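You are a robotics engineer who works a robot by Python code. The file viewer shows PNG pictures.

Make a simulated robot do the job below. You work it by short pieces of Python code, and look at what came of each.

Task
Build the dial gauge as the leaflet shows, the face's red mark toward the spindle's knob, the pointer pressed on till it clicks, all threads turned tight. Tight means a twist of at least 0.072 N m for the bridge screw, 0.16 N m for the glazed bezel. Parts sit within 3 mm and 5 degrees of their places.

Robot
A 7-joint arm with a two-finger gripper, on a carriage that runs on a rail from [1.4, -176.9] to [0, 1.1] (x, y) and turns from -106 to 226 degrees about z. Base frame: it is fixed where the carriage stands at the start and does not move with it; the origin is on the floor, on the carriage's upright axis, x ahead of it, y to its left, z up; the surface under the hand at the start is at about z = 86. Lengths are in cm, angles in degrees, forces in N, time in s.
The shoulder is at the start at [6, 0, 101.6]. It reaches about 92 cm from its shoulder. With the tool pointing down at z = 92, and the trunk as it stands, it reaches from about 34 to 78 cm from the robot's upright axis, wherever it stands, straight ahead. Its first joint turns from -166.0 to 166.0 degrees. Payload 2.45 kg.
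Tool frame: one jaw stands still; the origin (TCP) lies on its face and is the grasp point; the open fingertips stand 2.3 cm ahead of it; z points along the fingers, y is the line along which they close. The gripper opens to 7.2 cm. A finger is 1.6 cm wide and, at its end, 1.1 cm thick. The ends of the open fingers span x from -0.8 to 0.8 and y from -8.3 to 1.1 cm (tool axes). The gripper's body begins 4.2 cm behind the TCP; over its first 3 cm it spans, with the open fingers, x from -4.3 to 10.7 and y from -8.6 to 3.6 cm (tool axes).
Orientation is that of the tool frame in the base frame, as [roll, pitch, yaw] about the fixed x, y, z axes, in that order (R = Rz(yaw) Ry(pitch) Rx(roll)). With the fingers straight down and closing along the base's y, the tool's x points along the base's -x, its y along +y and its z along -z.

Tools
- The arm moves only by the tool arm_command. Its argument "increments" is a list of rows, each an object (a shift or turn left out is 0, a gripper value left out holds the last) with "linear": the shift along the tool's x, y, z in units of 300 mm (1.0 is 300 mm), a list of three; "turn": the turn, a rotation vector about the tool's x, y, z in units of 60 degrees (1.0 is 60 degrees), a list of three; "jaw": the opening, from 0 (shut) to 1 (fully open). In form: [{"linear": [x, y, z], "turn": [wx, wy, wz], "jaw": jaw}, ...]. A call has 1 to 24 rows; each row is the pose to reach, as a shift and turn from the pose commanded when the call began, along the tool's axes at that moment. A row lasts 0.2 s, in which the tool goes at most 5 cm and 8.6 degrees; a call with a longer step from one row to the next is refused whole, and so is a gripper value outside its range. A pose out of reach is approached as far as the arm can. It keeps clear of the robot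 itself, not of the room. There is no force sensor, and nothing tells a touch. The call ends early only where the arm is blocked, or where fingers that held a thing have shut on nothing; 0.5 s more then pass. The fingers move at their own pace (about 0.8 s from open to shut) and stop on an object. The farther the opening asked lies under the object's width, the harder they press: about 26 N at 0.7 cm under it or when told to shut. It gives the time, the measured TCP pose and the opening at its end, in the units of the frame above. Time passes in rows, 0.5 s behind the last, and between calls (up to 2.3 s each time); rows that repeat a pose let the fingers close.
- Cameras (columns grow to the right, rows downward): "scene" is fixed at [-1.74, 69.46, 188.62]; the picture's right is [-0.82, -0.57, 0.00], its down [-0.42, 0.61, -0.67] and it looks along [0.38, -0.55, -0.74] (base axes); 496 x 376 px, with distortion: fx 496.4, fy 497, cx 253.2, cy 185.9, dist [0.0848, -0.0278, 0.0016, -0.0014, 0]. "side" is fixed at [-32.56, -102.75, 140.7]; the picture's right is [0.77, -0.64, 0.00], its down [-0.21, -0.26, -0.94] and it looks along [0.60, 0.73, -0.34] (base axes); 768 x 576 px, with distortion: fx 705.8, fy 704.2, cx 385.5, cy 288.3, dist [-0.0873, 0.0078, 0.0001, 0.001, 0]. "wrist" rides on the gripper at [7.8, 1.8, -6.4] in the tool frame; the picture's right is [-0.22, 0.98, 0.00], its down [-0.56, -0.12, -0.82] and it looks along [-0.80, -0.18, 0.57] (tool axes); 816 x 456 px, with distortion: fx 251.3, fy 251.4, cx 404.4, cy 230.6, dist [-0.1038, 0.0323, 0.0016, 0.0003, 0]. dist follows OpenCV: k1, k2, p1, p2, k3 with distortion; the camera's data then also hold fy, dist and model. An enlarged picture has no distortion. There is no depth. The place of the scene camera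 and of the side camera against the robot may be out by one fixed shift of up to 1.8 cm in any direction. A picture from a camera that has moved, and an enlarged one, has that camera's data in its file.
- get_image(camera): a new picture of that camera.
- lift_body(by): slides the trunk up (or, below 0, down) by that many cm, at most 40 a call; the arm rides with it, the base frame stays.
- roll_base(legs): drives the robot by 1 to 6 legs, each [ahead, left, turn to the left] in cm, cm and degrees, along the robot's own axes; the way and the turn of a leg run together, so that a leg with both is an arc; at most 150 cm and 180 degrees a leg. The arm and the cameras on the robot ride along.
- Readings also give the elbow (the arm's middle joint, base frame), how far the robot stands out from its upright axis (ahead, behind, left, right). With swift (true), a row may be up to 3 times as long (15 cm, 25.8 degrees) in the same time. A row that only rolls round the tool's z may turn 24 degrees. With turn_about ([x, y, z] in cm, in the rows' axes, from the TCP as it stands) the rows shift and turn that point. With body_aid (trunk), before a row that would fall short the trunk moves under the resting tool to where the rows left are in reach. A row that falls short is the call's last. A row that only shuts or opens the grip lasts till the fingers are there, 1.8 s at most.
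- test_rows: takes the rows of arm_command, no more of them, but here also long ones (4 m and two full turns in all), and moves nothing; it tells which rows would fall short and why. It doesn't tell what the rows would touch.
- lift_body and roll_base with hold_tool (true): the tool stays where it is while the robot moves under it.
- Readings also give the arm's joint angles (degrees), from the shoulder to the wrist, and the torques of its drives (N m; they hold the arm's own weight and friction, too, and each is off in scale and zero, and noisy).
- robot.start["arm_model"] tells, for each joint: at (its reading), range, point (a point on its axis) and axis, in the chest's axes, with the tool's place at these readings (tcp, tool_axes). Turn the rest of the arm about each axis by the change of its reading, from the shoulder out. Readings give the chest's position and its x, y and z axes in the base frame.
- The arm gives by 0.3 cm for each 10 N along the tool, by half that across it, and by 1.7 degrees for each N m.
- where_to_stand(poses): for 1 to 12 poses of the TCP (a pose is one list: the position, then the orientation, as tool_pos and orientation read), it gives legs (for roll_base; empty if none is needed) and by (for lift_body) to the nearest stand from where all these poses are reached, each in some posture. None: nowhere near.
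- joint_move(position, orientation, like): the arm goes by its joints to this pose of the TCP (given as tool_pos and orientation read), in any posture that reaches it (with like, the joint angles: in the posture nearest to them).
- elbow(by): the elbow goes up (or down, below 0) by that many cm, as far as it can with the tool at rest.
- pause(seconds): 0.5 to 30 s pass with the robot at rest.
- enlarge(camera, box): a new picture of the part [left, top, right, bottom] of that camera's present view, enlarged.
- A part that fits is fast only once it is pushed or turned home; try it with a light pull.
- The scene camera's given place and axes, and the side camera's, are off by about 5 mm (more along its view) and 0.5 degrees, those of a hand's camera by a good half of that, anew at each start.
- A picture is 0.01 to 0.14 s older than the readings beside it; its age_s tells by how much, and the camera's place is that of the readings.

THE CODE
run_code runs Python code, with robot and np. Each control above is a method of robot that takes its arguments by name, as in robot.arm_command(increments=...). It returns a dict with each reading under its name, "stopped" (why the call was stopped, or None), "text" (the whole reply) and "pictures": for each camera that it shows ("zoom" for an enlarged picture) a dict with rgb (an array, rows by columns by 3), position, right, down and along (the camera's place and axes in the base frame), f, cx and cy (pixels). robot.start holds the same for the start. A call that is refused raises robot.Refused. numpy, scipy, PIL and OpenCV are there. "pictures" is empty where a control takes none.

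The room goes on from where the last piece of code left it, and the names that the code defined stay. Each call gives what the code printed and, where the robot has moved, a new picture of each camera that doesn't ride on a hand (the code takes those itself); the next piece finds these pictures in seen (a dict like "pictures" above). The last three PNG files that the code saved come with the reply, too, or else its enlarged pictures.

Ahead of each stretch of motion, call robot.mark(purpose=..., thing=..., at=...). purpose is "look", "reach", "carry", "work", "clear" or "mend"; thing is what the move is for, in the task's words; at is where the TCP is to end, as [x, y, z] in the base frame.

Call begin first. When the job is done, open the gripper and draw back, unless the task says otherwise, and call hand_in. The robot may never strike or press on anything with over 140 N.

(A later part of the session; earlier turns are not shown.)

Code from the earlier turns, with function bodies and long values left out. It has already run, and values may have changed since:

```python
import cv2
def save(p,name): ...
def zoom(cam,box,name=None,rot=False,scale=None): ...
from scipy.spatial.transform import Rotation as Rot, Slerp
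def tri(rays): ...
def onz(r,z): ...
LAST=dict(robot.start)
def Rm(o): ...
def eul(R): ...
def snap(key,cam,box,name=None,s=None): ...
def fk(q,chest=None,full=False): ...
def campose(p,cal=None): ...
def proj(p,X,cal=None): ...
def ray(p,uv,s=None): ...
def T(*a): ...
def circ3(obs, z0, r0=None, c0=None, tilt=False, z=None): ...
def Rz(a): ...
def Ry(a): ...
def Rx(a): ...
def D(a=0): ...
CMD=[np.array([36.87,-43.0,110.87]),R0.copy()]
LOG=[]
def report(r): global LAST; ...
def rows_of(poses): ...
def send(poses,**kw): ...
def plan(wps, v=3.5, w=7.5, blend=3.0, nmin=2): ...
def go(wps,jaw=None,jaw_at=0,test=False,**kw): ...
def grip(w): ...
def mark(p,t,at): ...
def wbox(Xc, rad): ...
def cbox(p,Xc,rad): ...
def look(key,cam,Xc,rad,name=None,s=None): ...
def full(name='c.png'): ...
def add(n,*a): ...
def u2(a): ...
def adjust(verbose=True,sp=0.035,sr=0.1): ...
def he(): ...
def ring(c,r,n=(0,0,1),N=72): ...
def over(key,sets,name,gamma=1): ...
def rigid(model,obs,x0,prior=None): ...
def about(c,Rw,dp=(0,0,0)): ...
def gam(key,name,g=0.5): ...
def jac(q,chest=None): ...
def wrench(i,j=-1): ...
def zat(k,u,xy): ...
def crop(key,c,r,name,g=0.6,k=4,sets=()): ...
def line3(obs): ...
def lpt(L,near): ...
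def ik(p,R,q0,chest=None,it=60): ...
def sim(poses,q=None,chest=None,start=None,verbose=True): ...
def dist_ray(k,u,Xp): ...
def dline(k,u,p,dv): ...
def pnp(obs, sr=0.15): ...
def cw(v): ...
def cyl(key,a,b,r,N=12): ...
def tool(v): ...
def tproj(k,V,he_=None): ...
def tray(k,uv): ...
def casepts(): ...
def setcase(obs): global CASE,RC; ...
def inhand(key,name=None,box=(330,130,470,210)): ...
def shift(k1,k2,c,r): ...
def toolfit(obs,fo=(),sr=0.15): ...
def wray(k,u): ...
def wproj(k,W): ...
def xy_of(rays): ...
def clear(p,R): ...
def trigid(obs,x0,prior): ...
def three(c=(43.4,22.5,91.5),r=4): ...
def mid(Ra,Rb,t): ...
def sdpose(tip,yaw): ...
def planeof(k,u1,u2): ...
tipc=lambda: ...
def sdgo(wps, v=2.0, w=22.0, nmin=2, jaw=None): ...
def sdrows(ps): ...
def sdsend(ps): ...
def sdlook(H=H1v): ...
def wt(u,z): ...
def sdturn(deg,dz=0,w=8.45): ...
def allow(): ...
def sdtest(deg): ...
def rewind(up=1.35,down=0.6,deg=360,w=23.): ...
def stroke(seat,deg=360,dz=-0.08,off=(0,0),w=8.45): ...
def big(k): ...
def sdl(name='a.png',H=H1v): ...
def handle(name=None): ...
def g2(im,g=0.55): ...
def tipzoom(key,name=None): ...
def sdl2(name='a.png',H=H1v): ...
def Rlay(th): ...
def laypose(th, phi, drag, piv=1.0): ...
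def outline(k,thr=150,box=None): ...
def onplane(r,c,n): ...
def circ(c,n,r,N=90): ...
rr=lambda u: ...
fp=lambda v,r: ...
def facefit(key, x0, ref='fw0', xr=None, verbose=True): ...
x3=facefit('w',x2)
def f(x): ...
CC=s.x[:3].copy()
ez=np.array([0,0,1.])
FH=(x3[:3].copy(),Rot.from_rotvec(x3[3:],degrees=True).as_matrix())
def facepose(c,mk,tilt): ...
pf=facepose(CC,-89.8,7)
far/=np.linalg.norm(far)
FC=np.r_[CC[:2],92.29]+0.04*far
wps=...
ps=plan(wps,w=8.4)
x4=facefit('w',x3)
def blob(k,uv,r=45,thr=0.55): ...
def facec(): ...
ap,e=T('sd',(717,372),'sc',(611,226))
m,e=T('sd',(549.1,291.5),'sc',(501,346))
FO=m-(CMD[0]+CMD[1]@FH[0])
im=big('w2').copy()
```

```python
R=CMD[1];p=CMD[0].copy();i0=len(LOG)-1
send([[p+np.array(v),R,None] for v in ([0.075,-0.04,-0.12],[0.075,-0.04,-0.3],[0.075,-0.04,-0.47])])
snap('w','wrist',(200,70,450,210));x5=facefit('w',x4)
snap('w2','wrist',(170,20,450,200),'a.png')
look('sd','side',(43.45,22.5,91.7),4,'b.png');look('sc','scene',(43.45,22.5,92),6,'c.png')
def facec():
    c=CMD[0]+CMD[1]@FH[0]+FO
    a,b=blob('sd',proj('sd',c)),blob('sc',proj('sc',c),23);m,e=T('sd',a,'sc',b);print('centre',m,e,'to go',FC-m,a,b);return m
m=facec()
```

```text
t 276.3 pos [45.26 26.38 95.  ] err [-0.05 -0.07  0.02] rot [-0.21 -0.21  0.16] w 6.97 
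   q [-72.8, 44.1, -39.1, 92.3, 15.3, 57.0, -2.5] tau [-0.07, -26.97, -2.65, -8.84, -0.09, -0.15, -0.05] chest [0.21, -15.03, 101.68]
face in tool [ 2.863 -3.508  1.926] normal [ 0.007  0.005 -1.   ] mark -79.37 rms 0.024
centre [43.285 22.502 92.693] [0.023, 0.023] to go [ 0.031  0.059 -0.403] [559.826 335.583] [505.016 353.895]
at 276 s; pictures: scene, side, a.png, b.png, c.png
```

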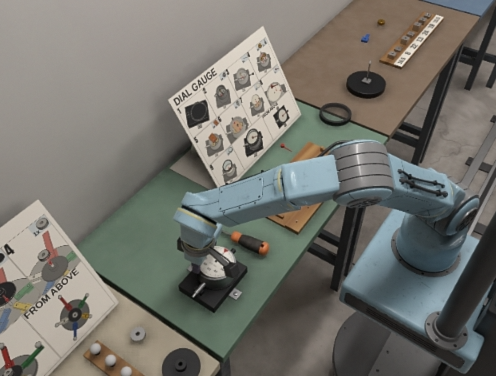

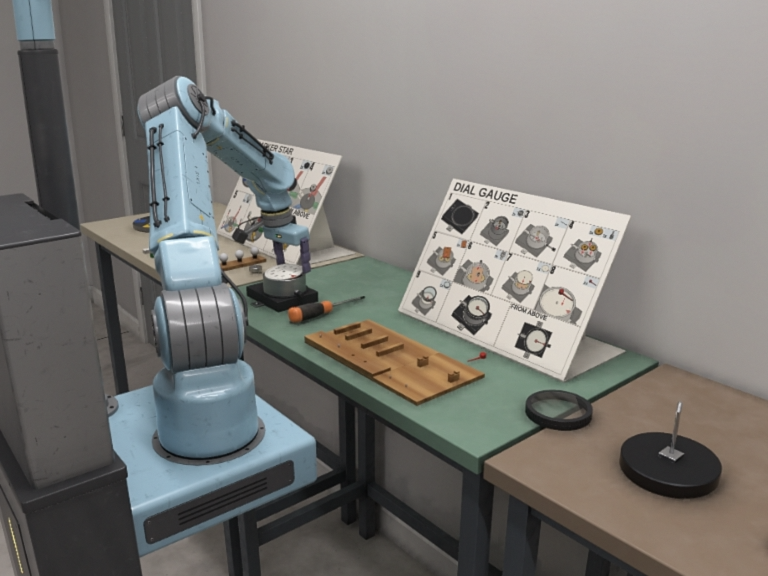

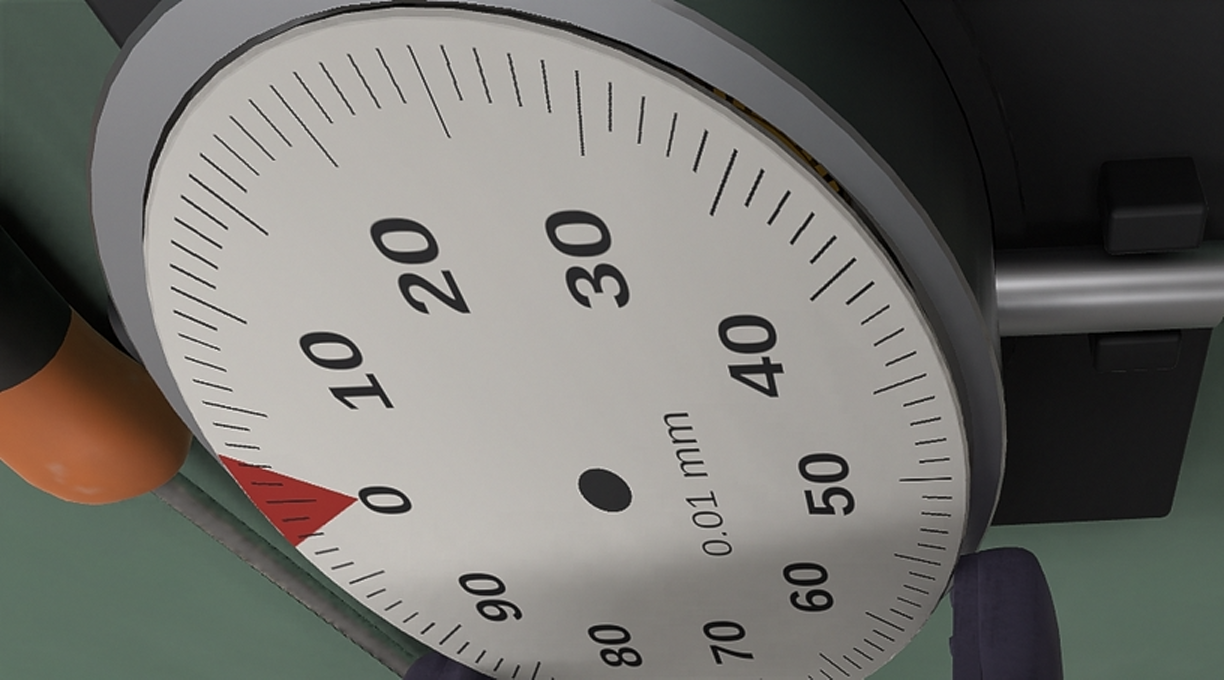

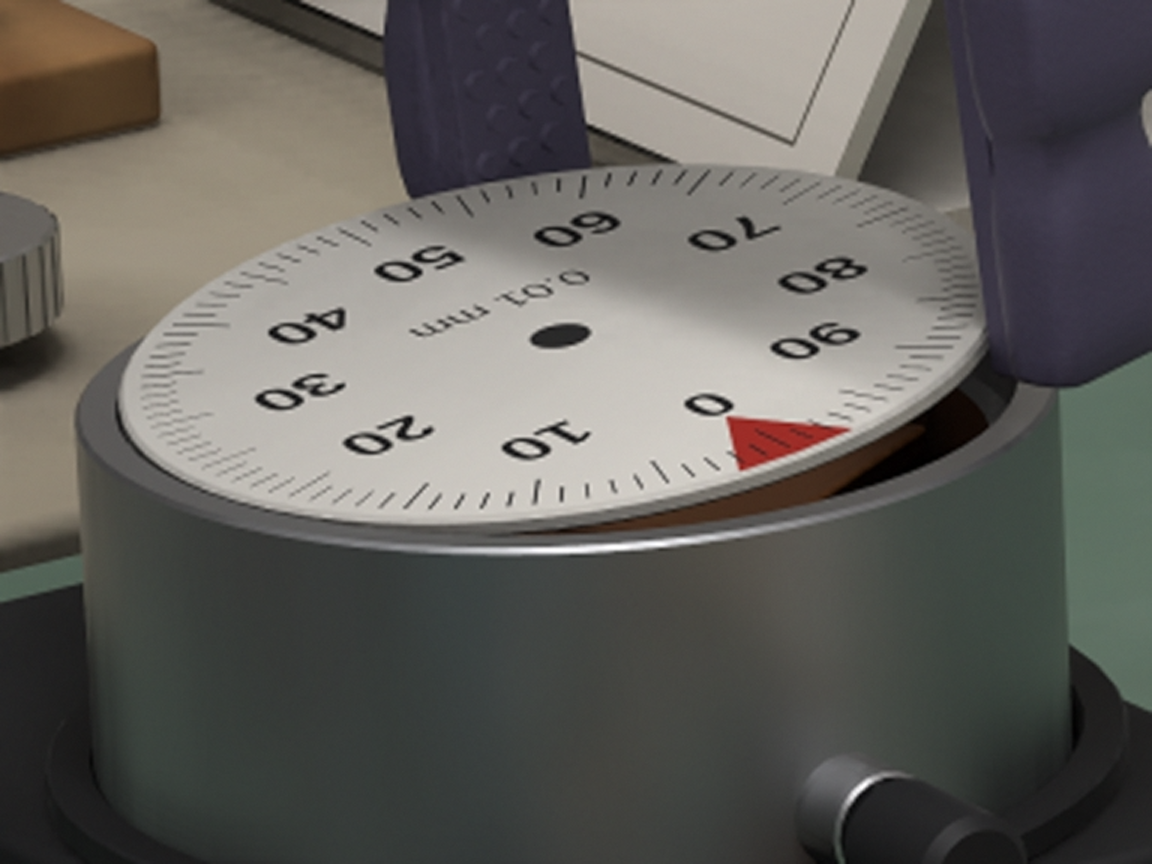

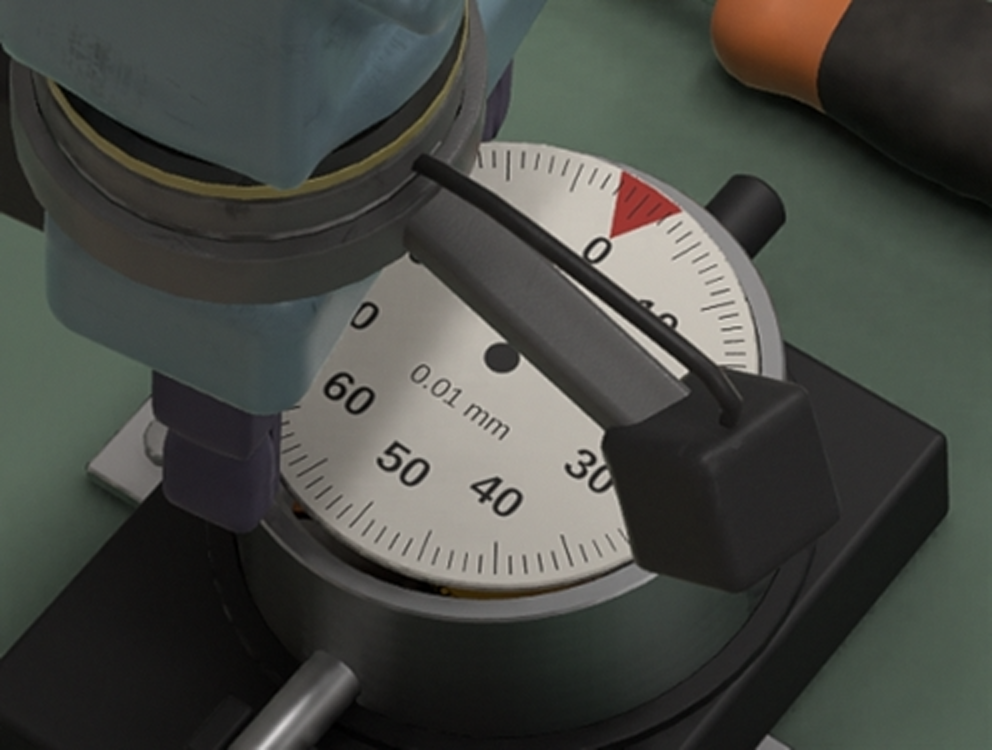

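```python
m,e=T('sd',(559.8,335.6),'sc',(502,357.5));print(m,e,FC-m)
R=CMD[1];p=CMD[0].copy();i0=len(LOG)-1
send([[p+np.array(v),R,None] for v in ([0.02,0.01,-0.13],[0.02,0.01,-0.27],[0.02,0.01,-0.39])])
snap('w','wrist',(200,70,450,210));x6=facefit('w',x5);print(wrench(i0))
snap('w2','wrist',(170,20,450,200),'a.png')
look('sd','side',(43.45,22.5,91.7),4,'b.png');look('sc','scene',(43.45,22.5,92),6,'c.png')
```

```text
[43.309 22.563 92.664] [0.01, 0.01] [ 0.007 -0.002 -0.374]
t 277.2 pos [45.29 26.37 94.75] err [-0.04 -0.09  0.16] rot [-0.31 -0.23  0.15] w 6.87 
   q [-72.7, 44.3, -39.0, 92.5, 15.6, 56.5, -2.5] tau [0.0, -27.03, -2.2, -8.37, 0.06, -0.09, -0.11] chest [0.2, -15.04, 101.68]
face in tool [ 2.973 -3.476  1.948] normal [ 0.015  0.005 -1.   ] mark -79.1 rms 0.025
[ 1.33  1.34  0.82 -0.46  0.11 -0.12]
at 277 s; pictures: scene, side, a.png, b.png, c.png
```

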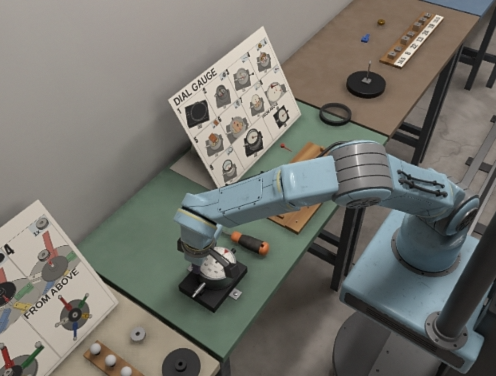

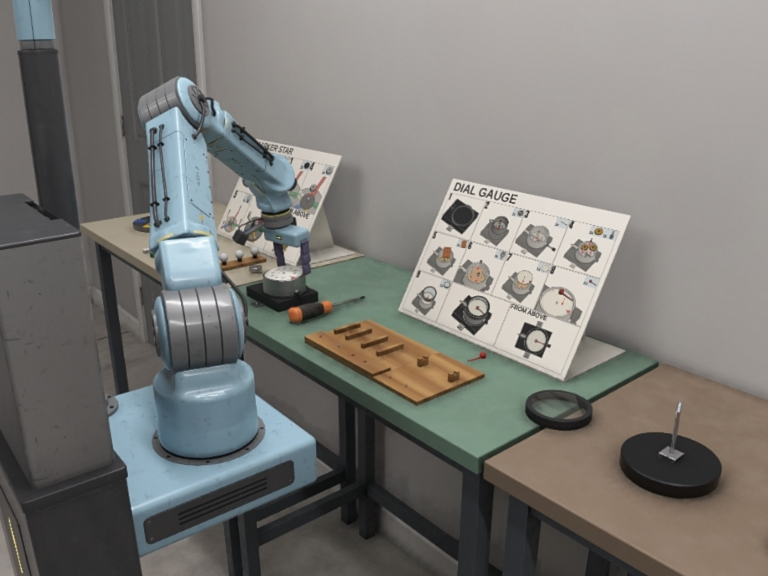

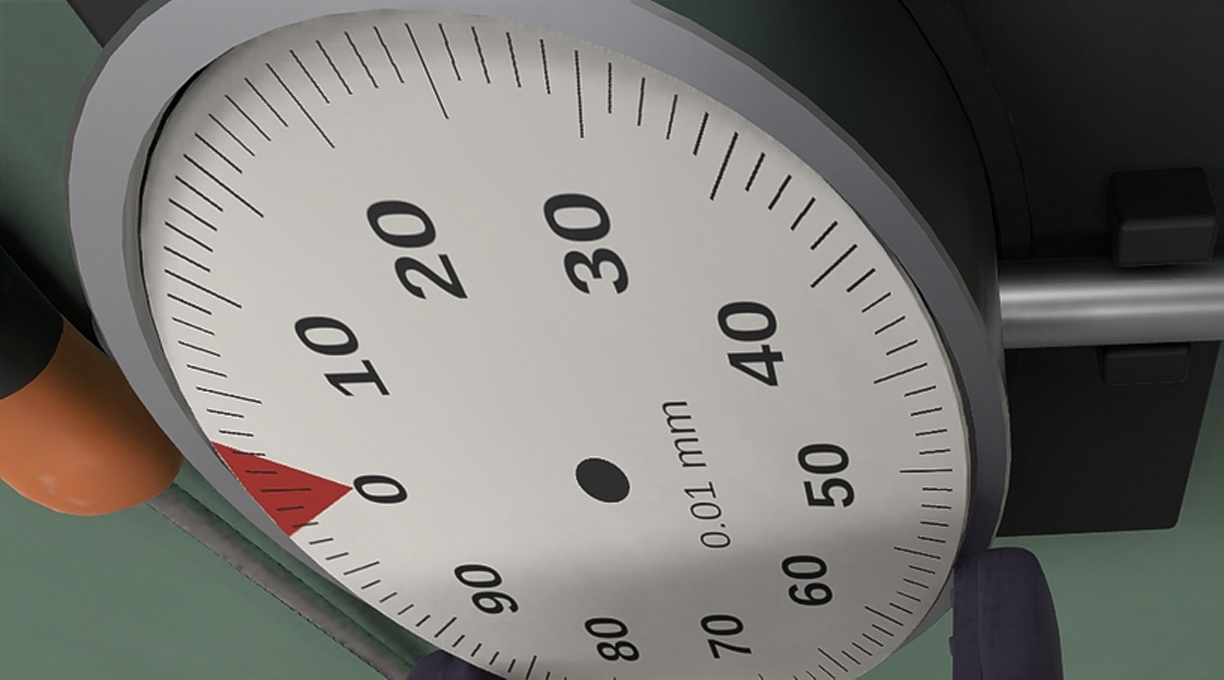

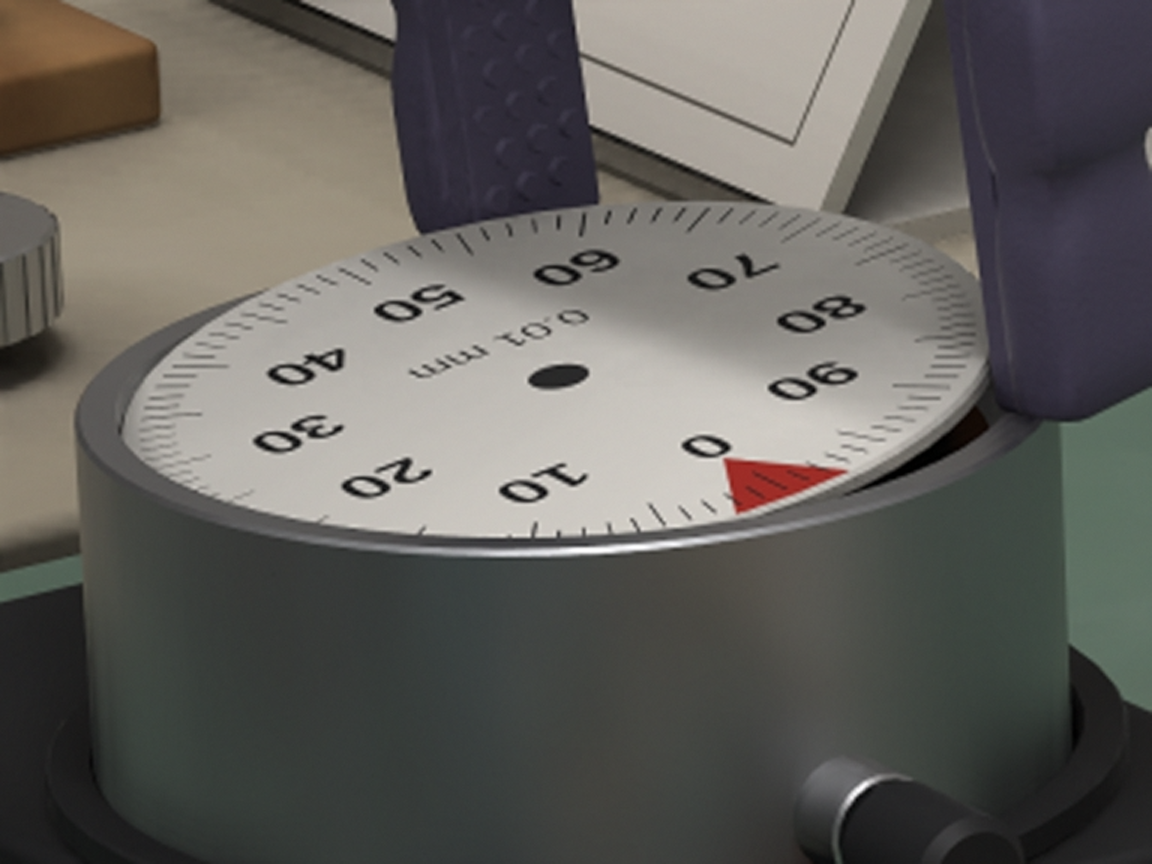

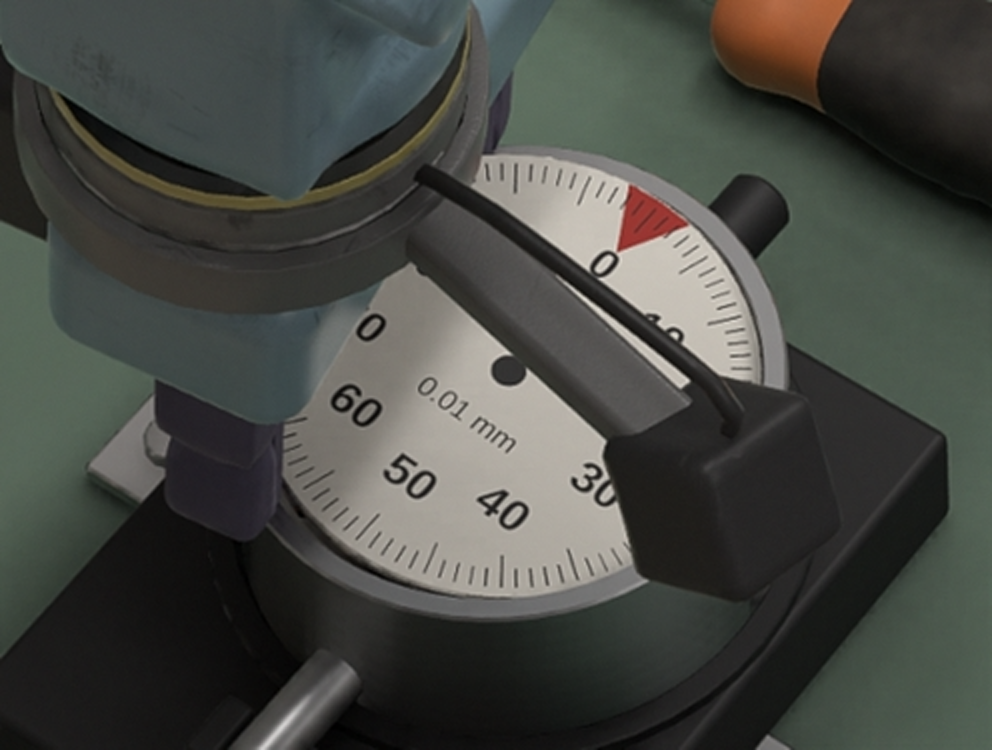

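```python
mark('clear','face',CMD[0]+[0,0,2])
grip(7.2)
snap('w2','wrist',(170,20,450,200),'a.png')
look('sd','side',(43.45,22.5,91.7),4,'b.png');look('sc','scene',(43.45,22.5,92),6,'c.png')
```

```text
t 277.9 pos [45.28 26.38 94.75] err [-0.05 -0.08  0.16] rot [-0.21 -0.21  0.16] w 7.22 
   q [-72.7, 44.3, -38.9, 92.5, 15.6, 56.5, -2.5] tau [-0.46, -27.35, -2.68, -8.51, -0.11, -0.12, -0.08] chest [0.21, -15.03, 101.67]
at 278 s; pictures: scene, side, a.png, b.png, c.png
```

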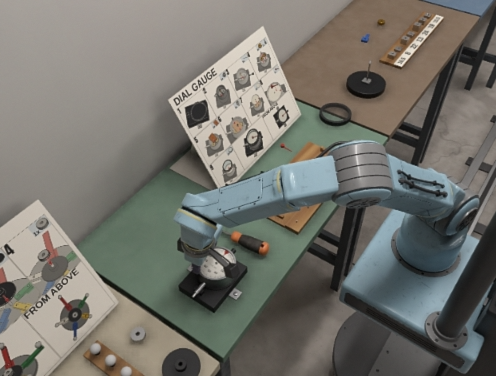

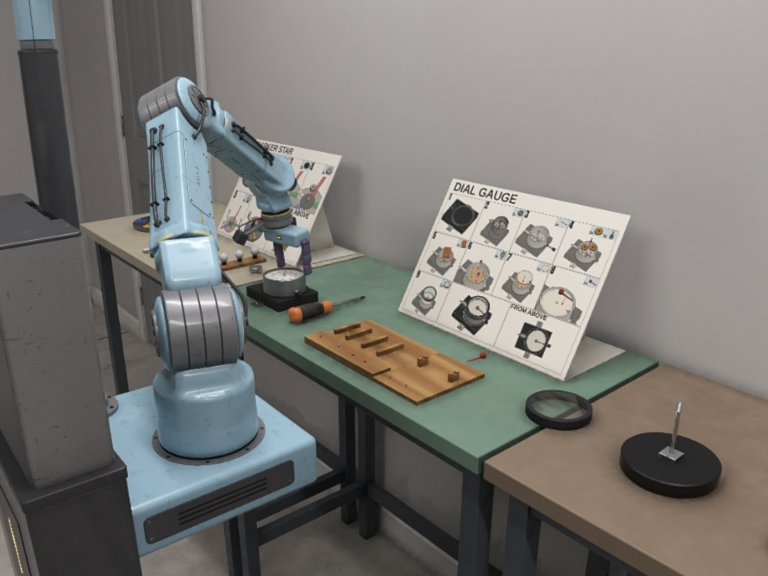

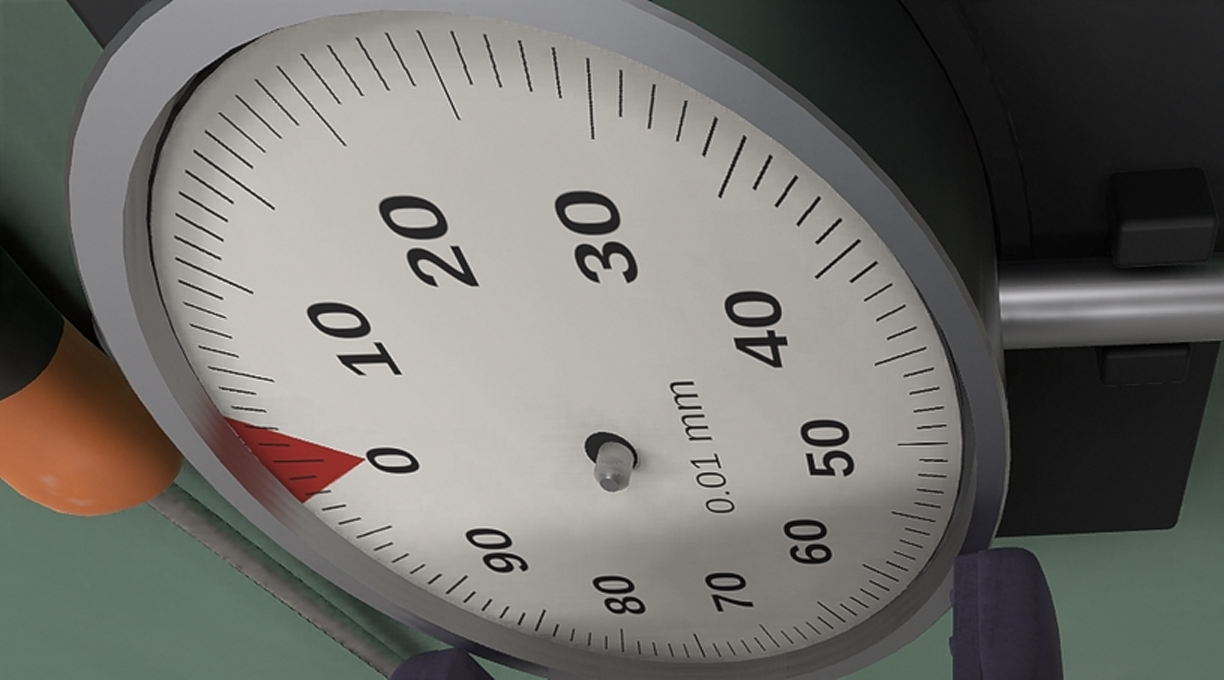

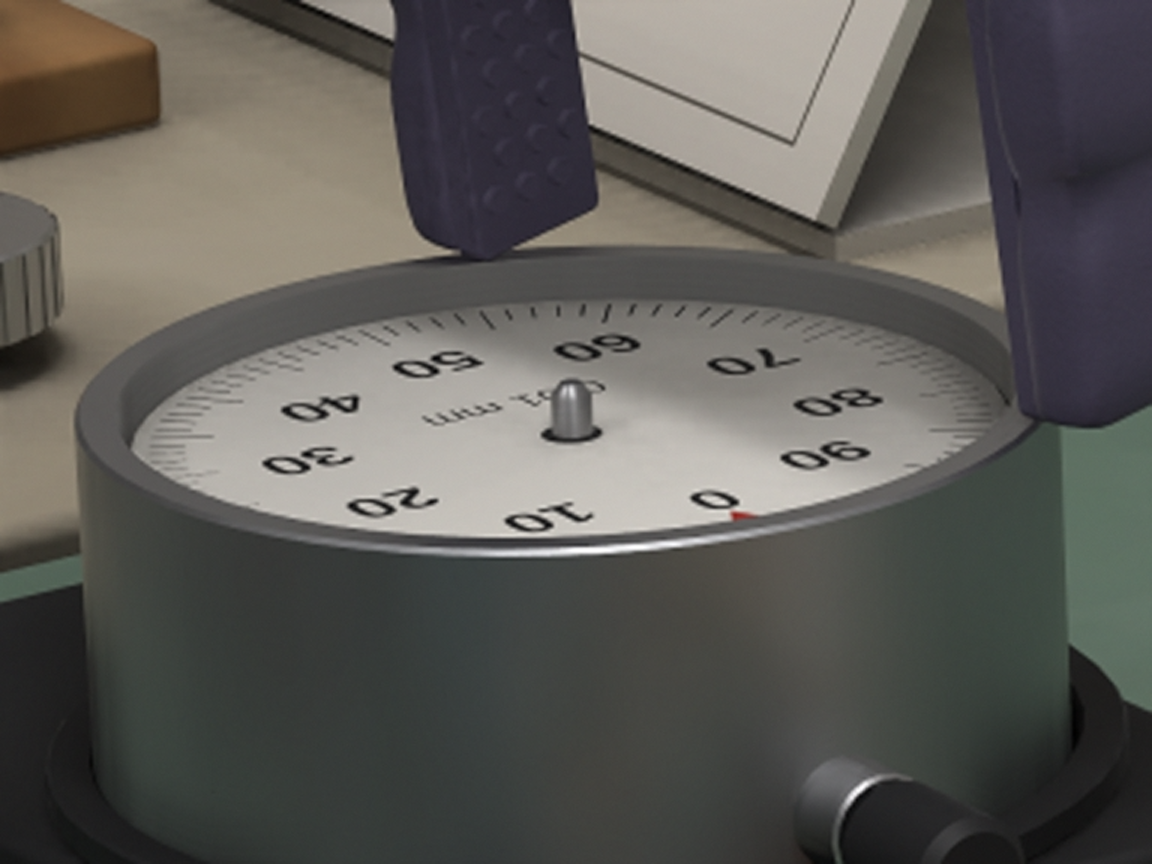

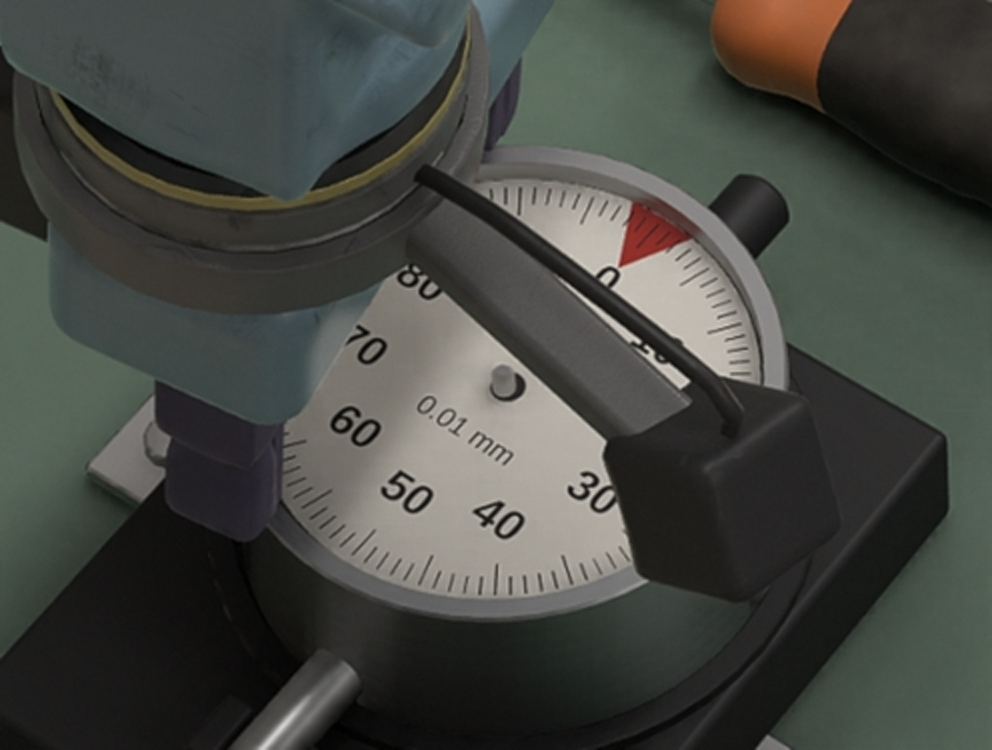

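```python
m,e=T('sd',(571,433),'sc',(507,386));ap,e2=T('sd',(730,511),'sc',(620,267));print(m,e,ap,e2,np.degrees(np.arctan2(*(ap-m)[1::-1])))
xg=np.r_[CMD[1].T@(m-CMD[0]-FO),Rot.from_matrix(CMD[1].T@Rz(-89.5)).as_rotvec(degrees=True)]
snap('w','wrist',(200,70,450,210));x7=facefit('w',xg);print((CMD[1]@Rot.from_rotvec(x7[3:],degrees=True).as_matrix()).round(3))
pin,e=T('sd',(571,382),'sc',(502,371));print(pin,e)
look('psd','side',(53.7,-24.6,86.4),3,'b.png');look('psc','scene',(53.7,-24.6,86.4),3,'c.png')
snap('lf','side',(400,255,600,375),'a.png')
```

```text
[43.339 22.482 91.715] [0.015, 0.015] [43.245 19.578 91.72 ] [0.007, 0.007] -91.84735881401004
face in tool [ 2.949 -3.538  2.534] normal [-0.116  0.    -0.993] mark -78.03 rms 0.043
[[-0.021  1.     0.001]
 [-1.    -0.021 -0.004]
 [-0.004 -0.001  1.   ]]
[43.378 22.528 92.193] [0.001, 0.001]
at 278 s; pictures: b.png, c.png, a.png
```

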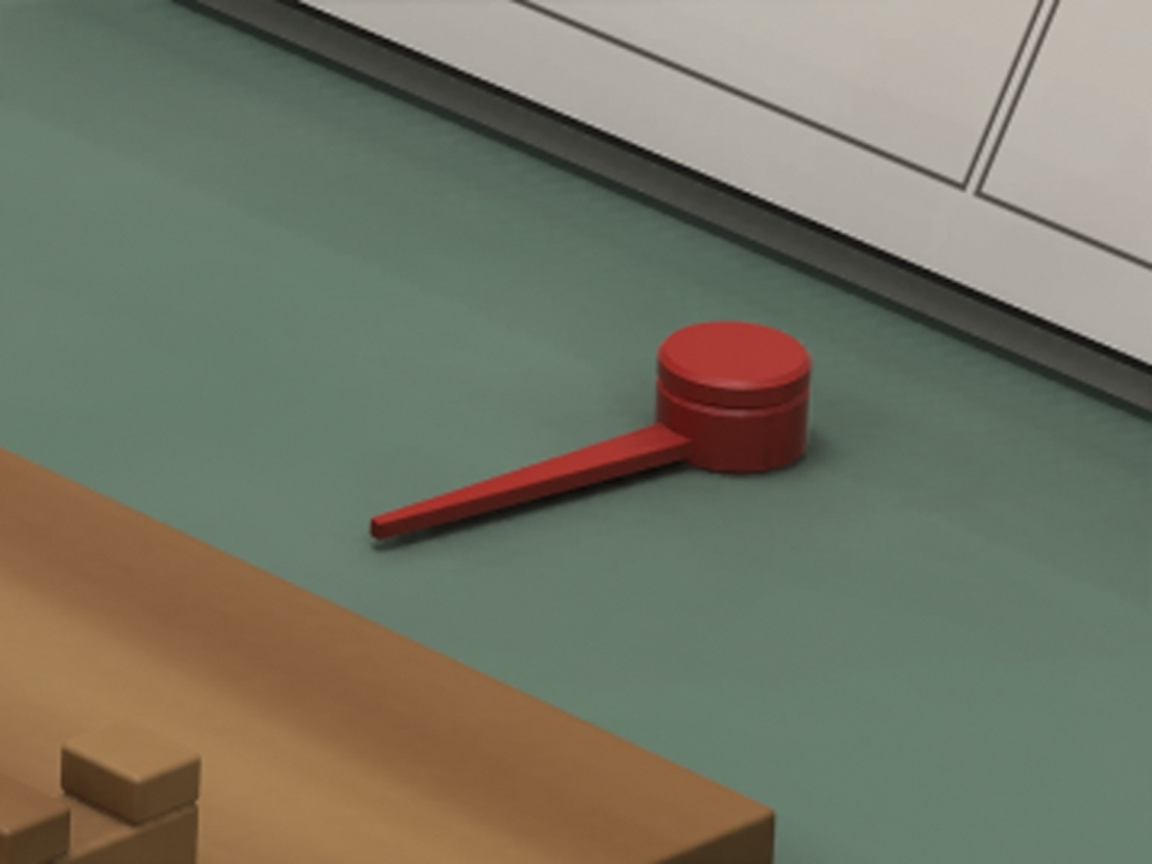

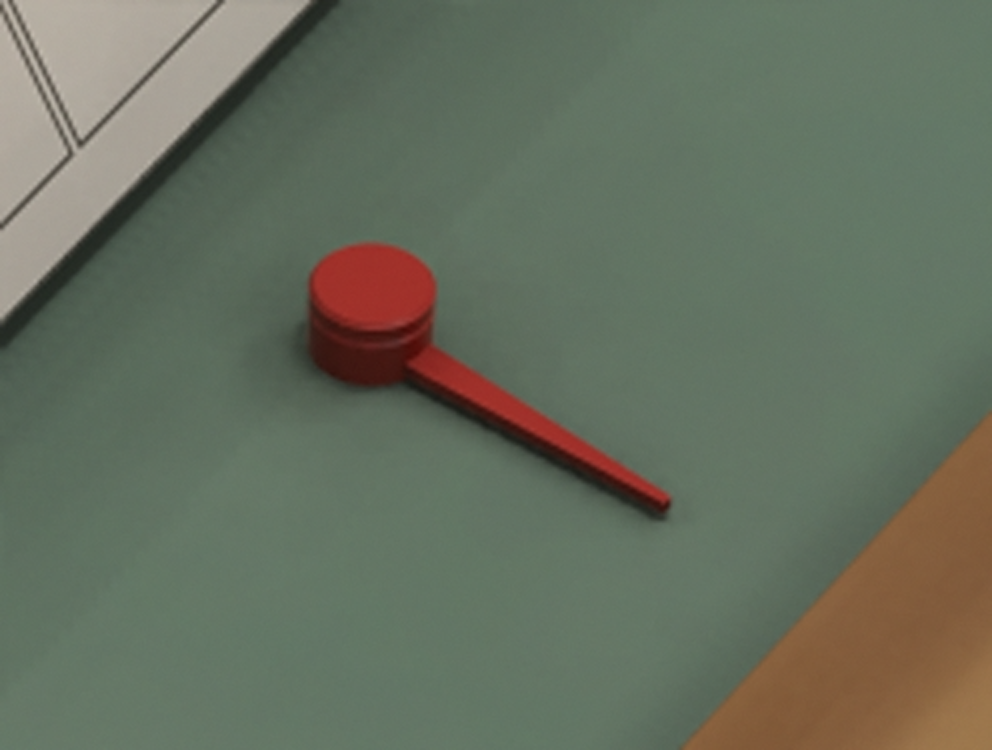

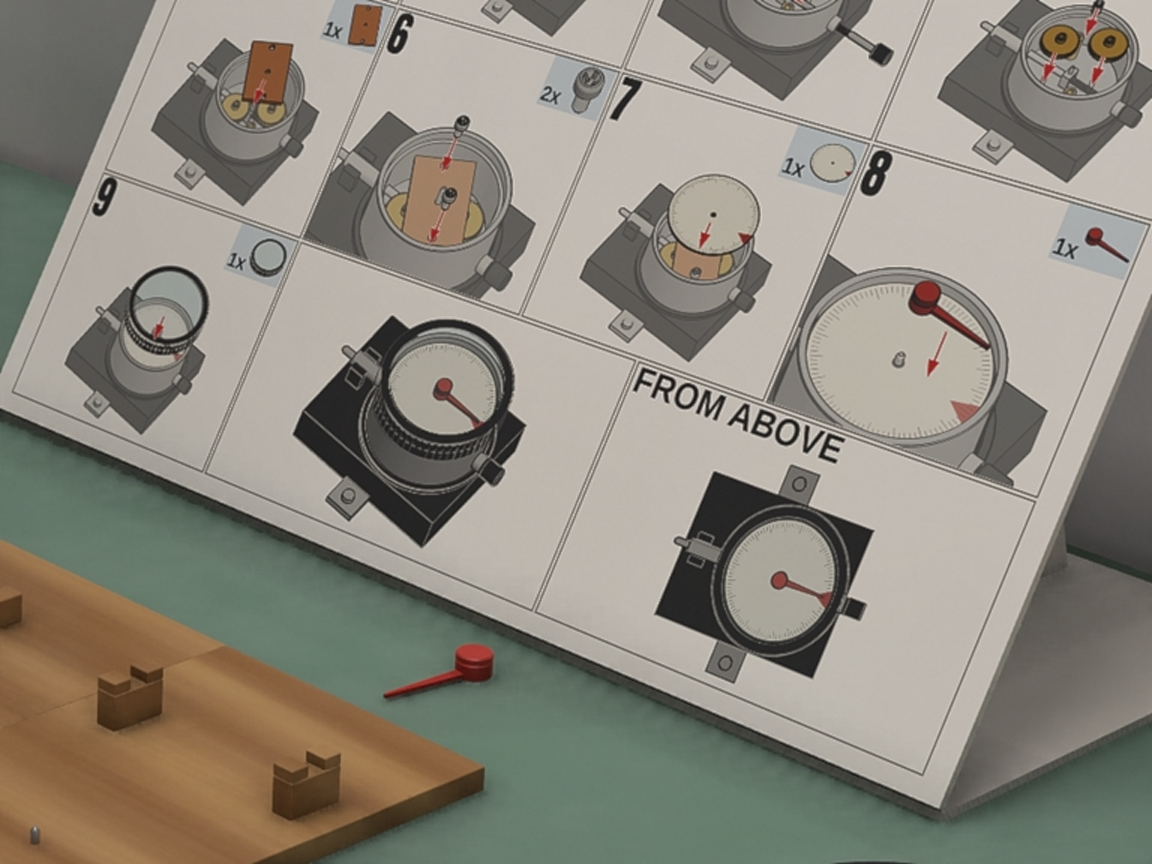

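```python
Ph,e=T('psd',(733.5,352),'psc',(373,284));Pt,e2=T('psd',(376,520),'psc',(667,501));print(Ph,e,Pt,e2,np.degrees(np.arctan2(*(Pt-Ph)[1::-1])))
RP=D(-7.5);gP=np.r_[Ph[:2],Ph[2]-0.57+2.3]+0.68*RP[:,1]
wps=[(CMD[0]+[0,0,2.2],CMD[1]),(np.array([48,10,96.]),mid(CMD[1],RP,0.4)),(gP+[-0.8,1.0,3.0],RP),(gP+0.2*RP[:,1]+[0,0,1.0],RP)]
print(min(min(clear(p,R).values()) for p,R,_ in plan(wps)),clear(gP,RP));sim(wps)
mark('reach','pointer',gP)
go(wps,jaw=2.3,jaw_at=0.35,v=4.2,blend=1.5)
inhand('w','a.png');look('sd','side',(54.7,-24.6,87),3,'b.png')
```

```text
[ 55.208 -24.796  86.715] [0.012, 0.012] [ 51.657 -24.369  86.159] [0.021, 0.021] 173.14361150132385
2.0 {'body': 3.2, 'box': 1.5, 'cam': 11.3, 'wrist': 3.8}
[45.325 26.461 96.785] [-73.  43. -40.  91.  14.  60.  -3.] elbow [ 17.  13. 129.] wrist [ 43.  26. 115.] 
[48. 10. 96.] [-61.  35. -41. 109.  17.  51. -13.] elbow [ 21.   6. 133.] wrist [ 47.  10. 114.] 
[ 54.497 -23.122  91.445] [-17.  40. -38. 108.  21.  51. -46.] elbow [ 34.  -9. 131.] wrist [ 54. -23. 110.] 
[ 55.323 -23.924  89.445] [-15.  43. -36. 106.  23.  50. -47.] elbow [ 36. -10. 129.] wrist [ 55. -24. 108.] 
t 281.4 pos [ 55.56 -23.87  89.63] err [0.24 0.05 0.19] rot [-0.13 -0.19  0.1 ] w 2.27 
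   q [-15.5, 43.0, -36.7, 106.2, 23.5, 50.0, -47.5] tau [0.33, -25.42, -2.7, -7.34, 0.16, -0.19, -0.07] chest [0.12, -14.99, 101.73]
at 281 s; pictures: scene, side, a.png, b.png
```

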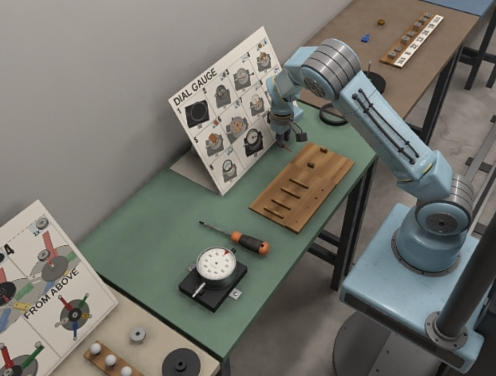

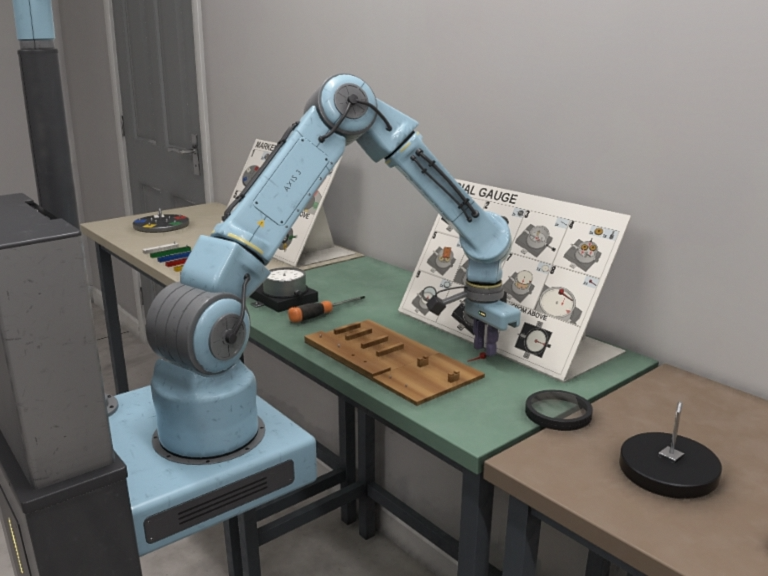

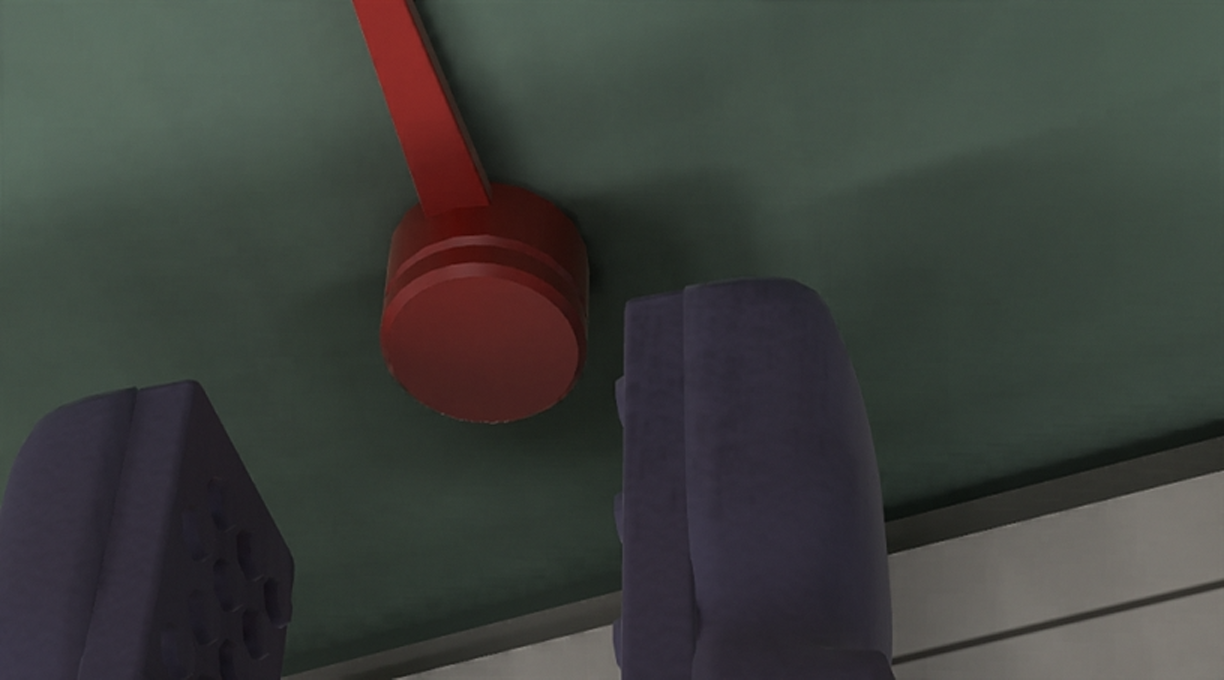

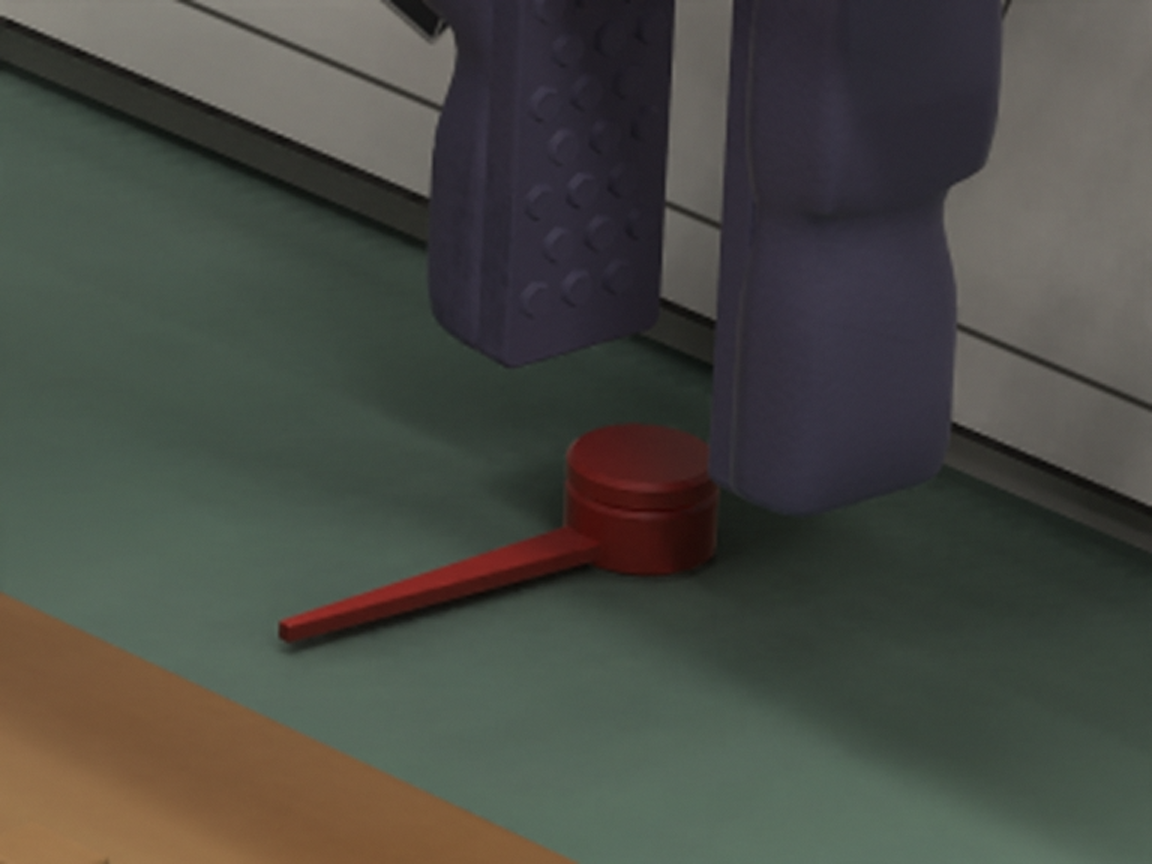

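```python
w=LAST['gripper_width']
TP,TR=toolfit([(Ph,'w',(483,352))],[((0.745,0.07,2.3),'sd',(510,367)),((-0.745,0.07,2.3),'sd',(658,327)),((0.745,-w-.07,2.3),'sd',(709,477))])
print(TR.T@(Ph-TP))
```

```text
tool [ 55.512 -23.916  89.515] vs cmd [0.189 0.008 0.071] [-0.013  0.012  0.02 ] res [ 0.4 -4.7 -0.8  1.8 -2.1  0.9 -2.1  1.9]
[ 0.186 -0.912  2.801]
at 281 s; pictures: none, as the robot has not moved
```

```python
R=CMD[1];p=CMD[0].copy()
send([[p+R@np.array(v),R,None] for v in ([0.08,-0.1,0.35],[0.14,-0.18,0.8],[0.15,-0.24,1.06])])
grip(0)
snap('w','wrist',(330,60,470,210),'a.png');look('sd','side',(54.2,-24.6,87),3,'b.png');look('sc','scene',(43.4,22.5,92),5,'c.png')
```

```text
t 282.3 pos [ 55.2  -24.2   88.72] err [ 0.06 -0.06  0.34] rot [-0.14 -0.28 -0.  ] w 2.27 
   q [-14.7, 43.7, -35.8, 106.8, 24.8, 48.3, -48.0] tau [0.24, -25.66, -2.16, -7.51, 0.04, -0.18, -0.08] chest [0.13, -15.0, 101.73]
t 283.1 pos [ 55.08 -24.16  88.64] err [-0.06 -0.02  0.26] rot [-0.14 -0.28 -0.  ] w 1.09 
   q [-14.8, 43.6, -35.9, 107.0, 24.9, 48.2, -48.0] tau [-0.34, -26.03, -2.23, -7.54, -0.05, -0.08, -0.13] chest [0.13, -14.99, 101.73]
at 283 s; pictures: scene, side, a.png, b.png, c.png
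```

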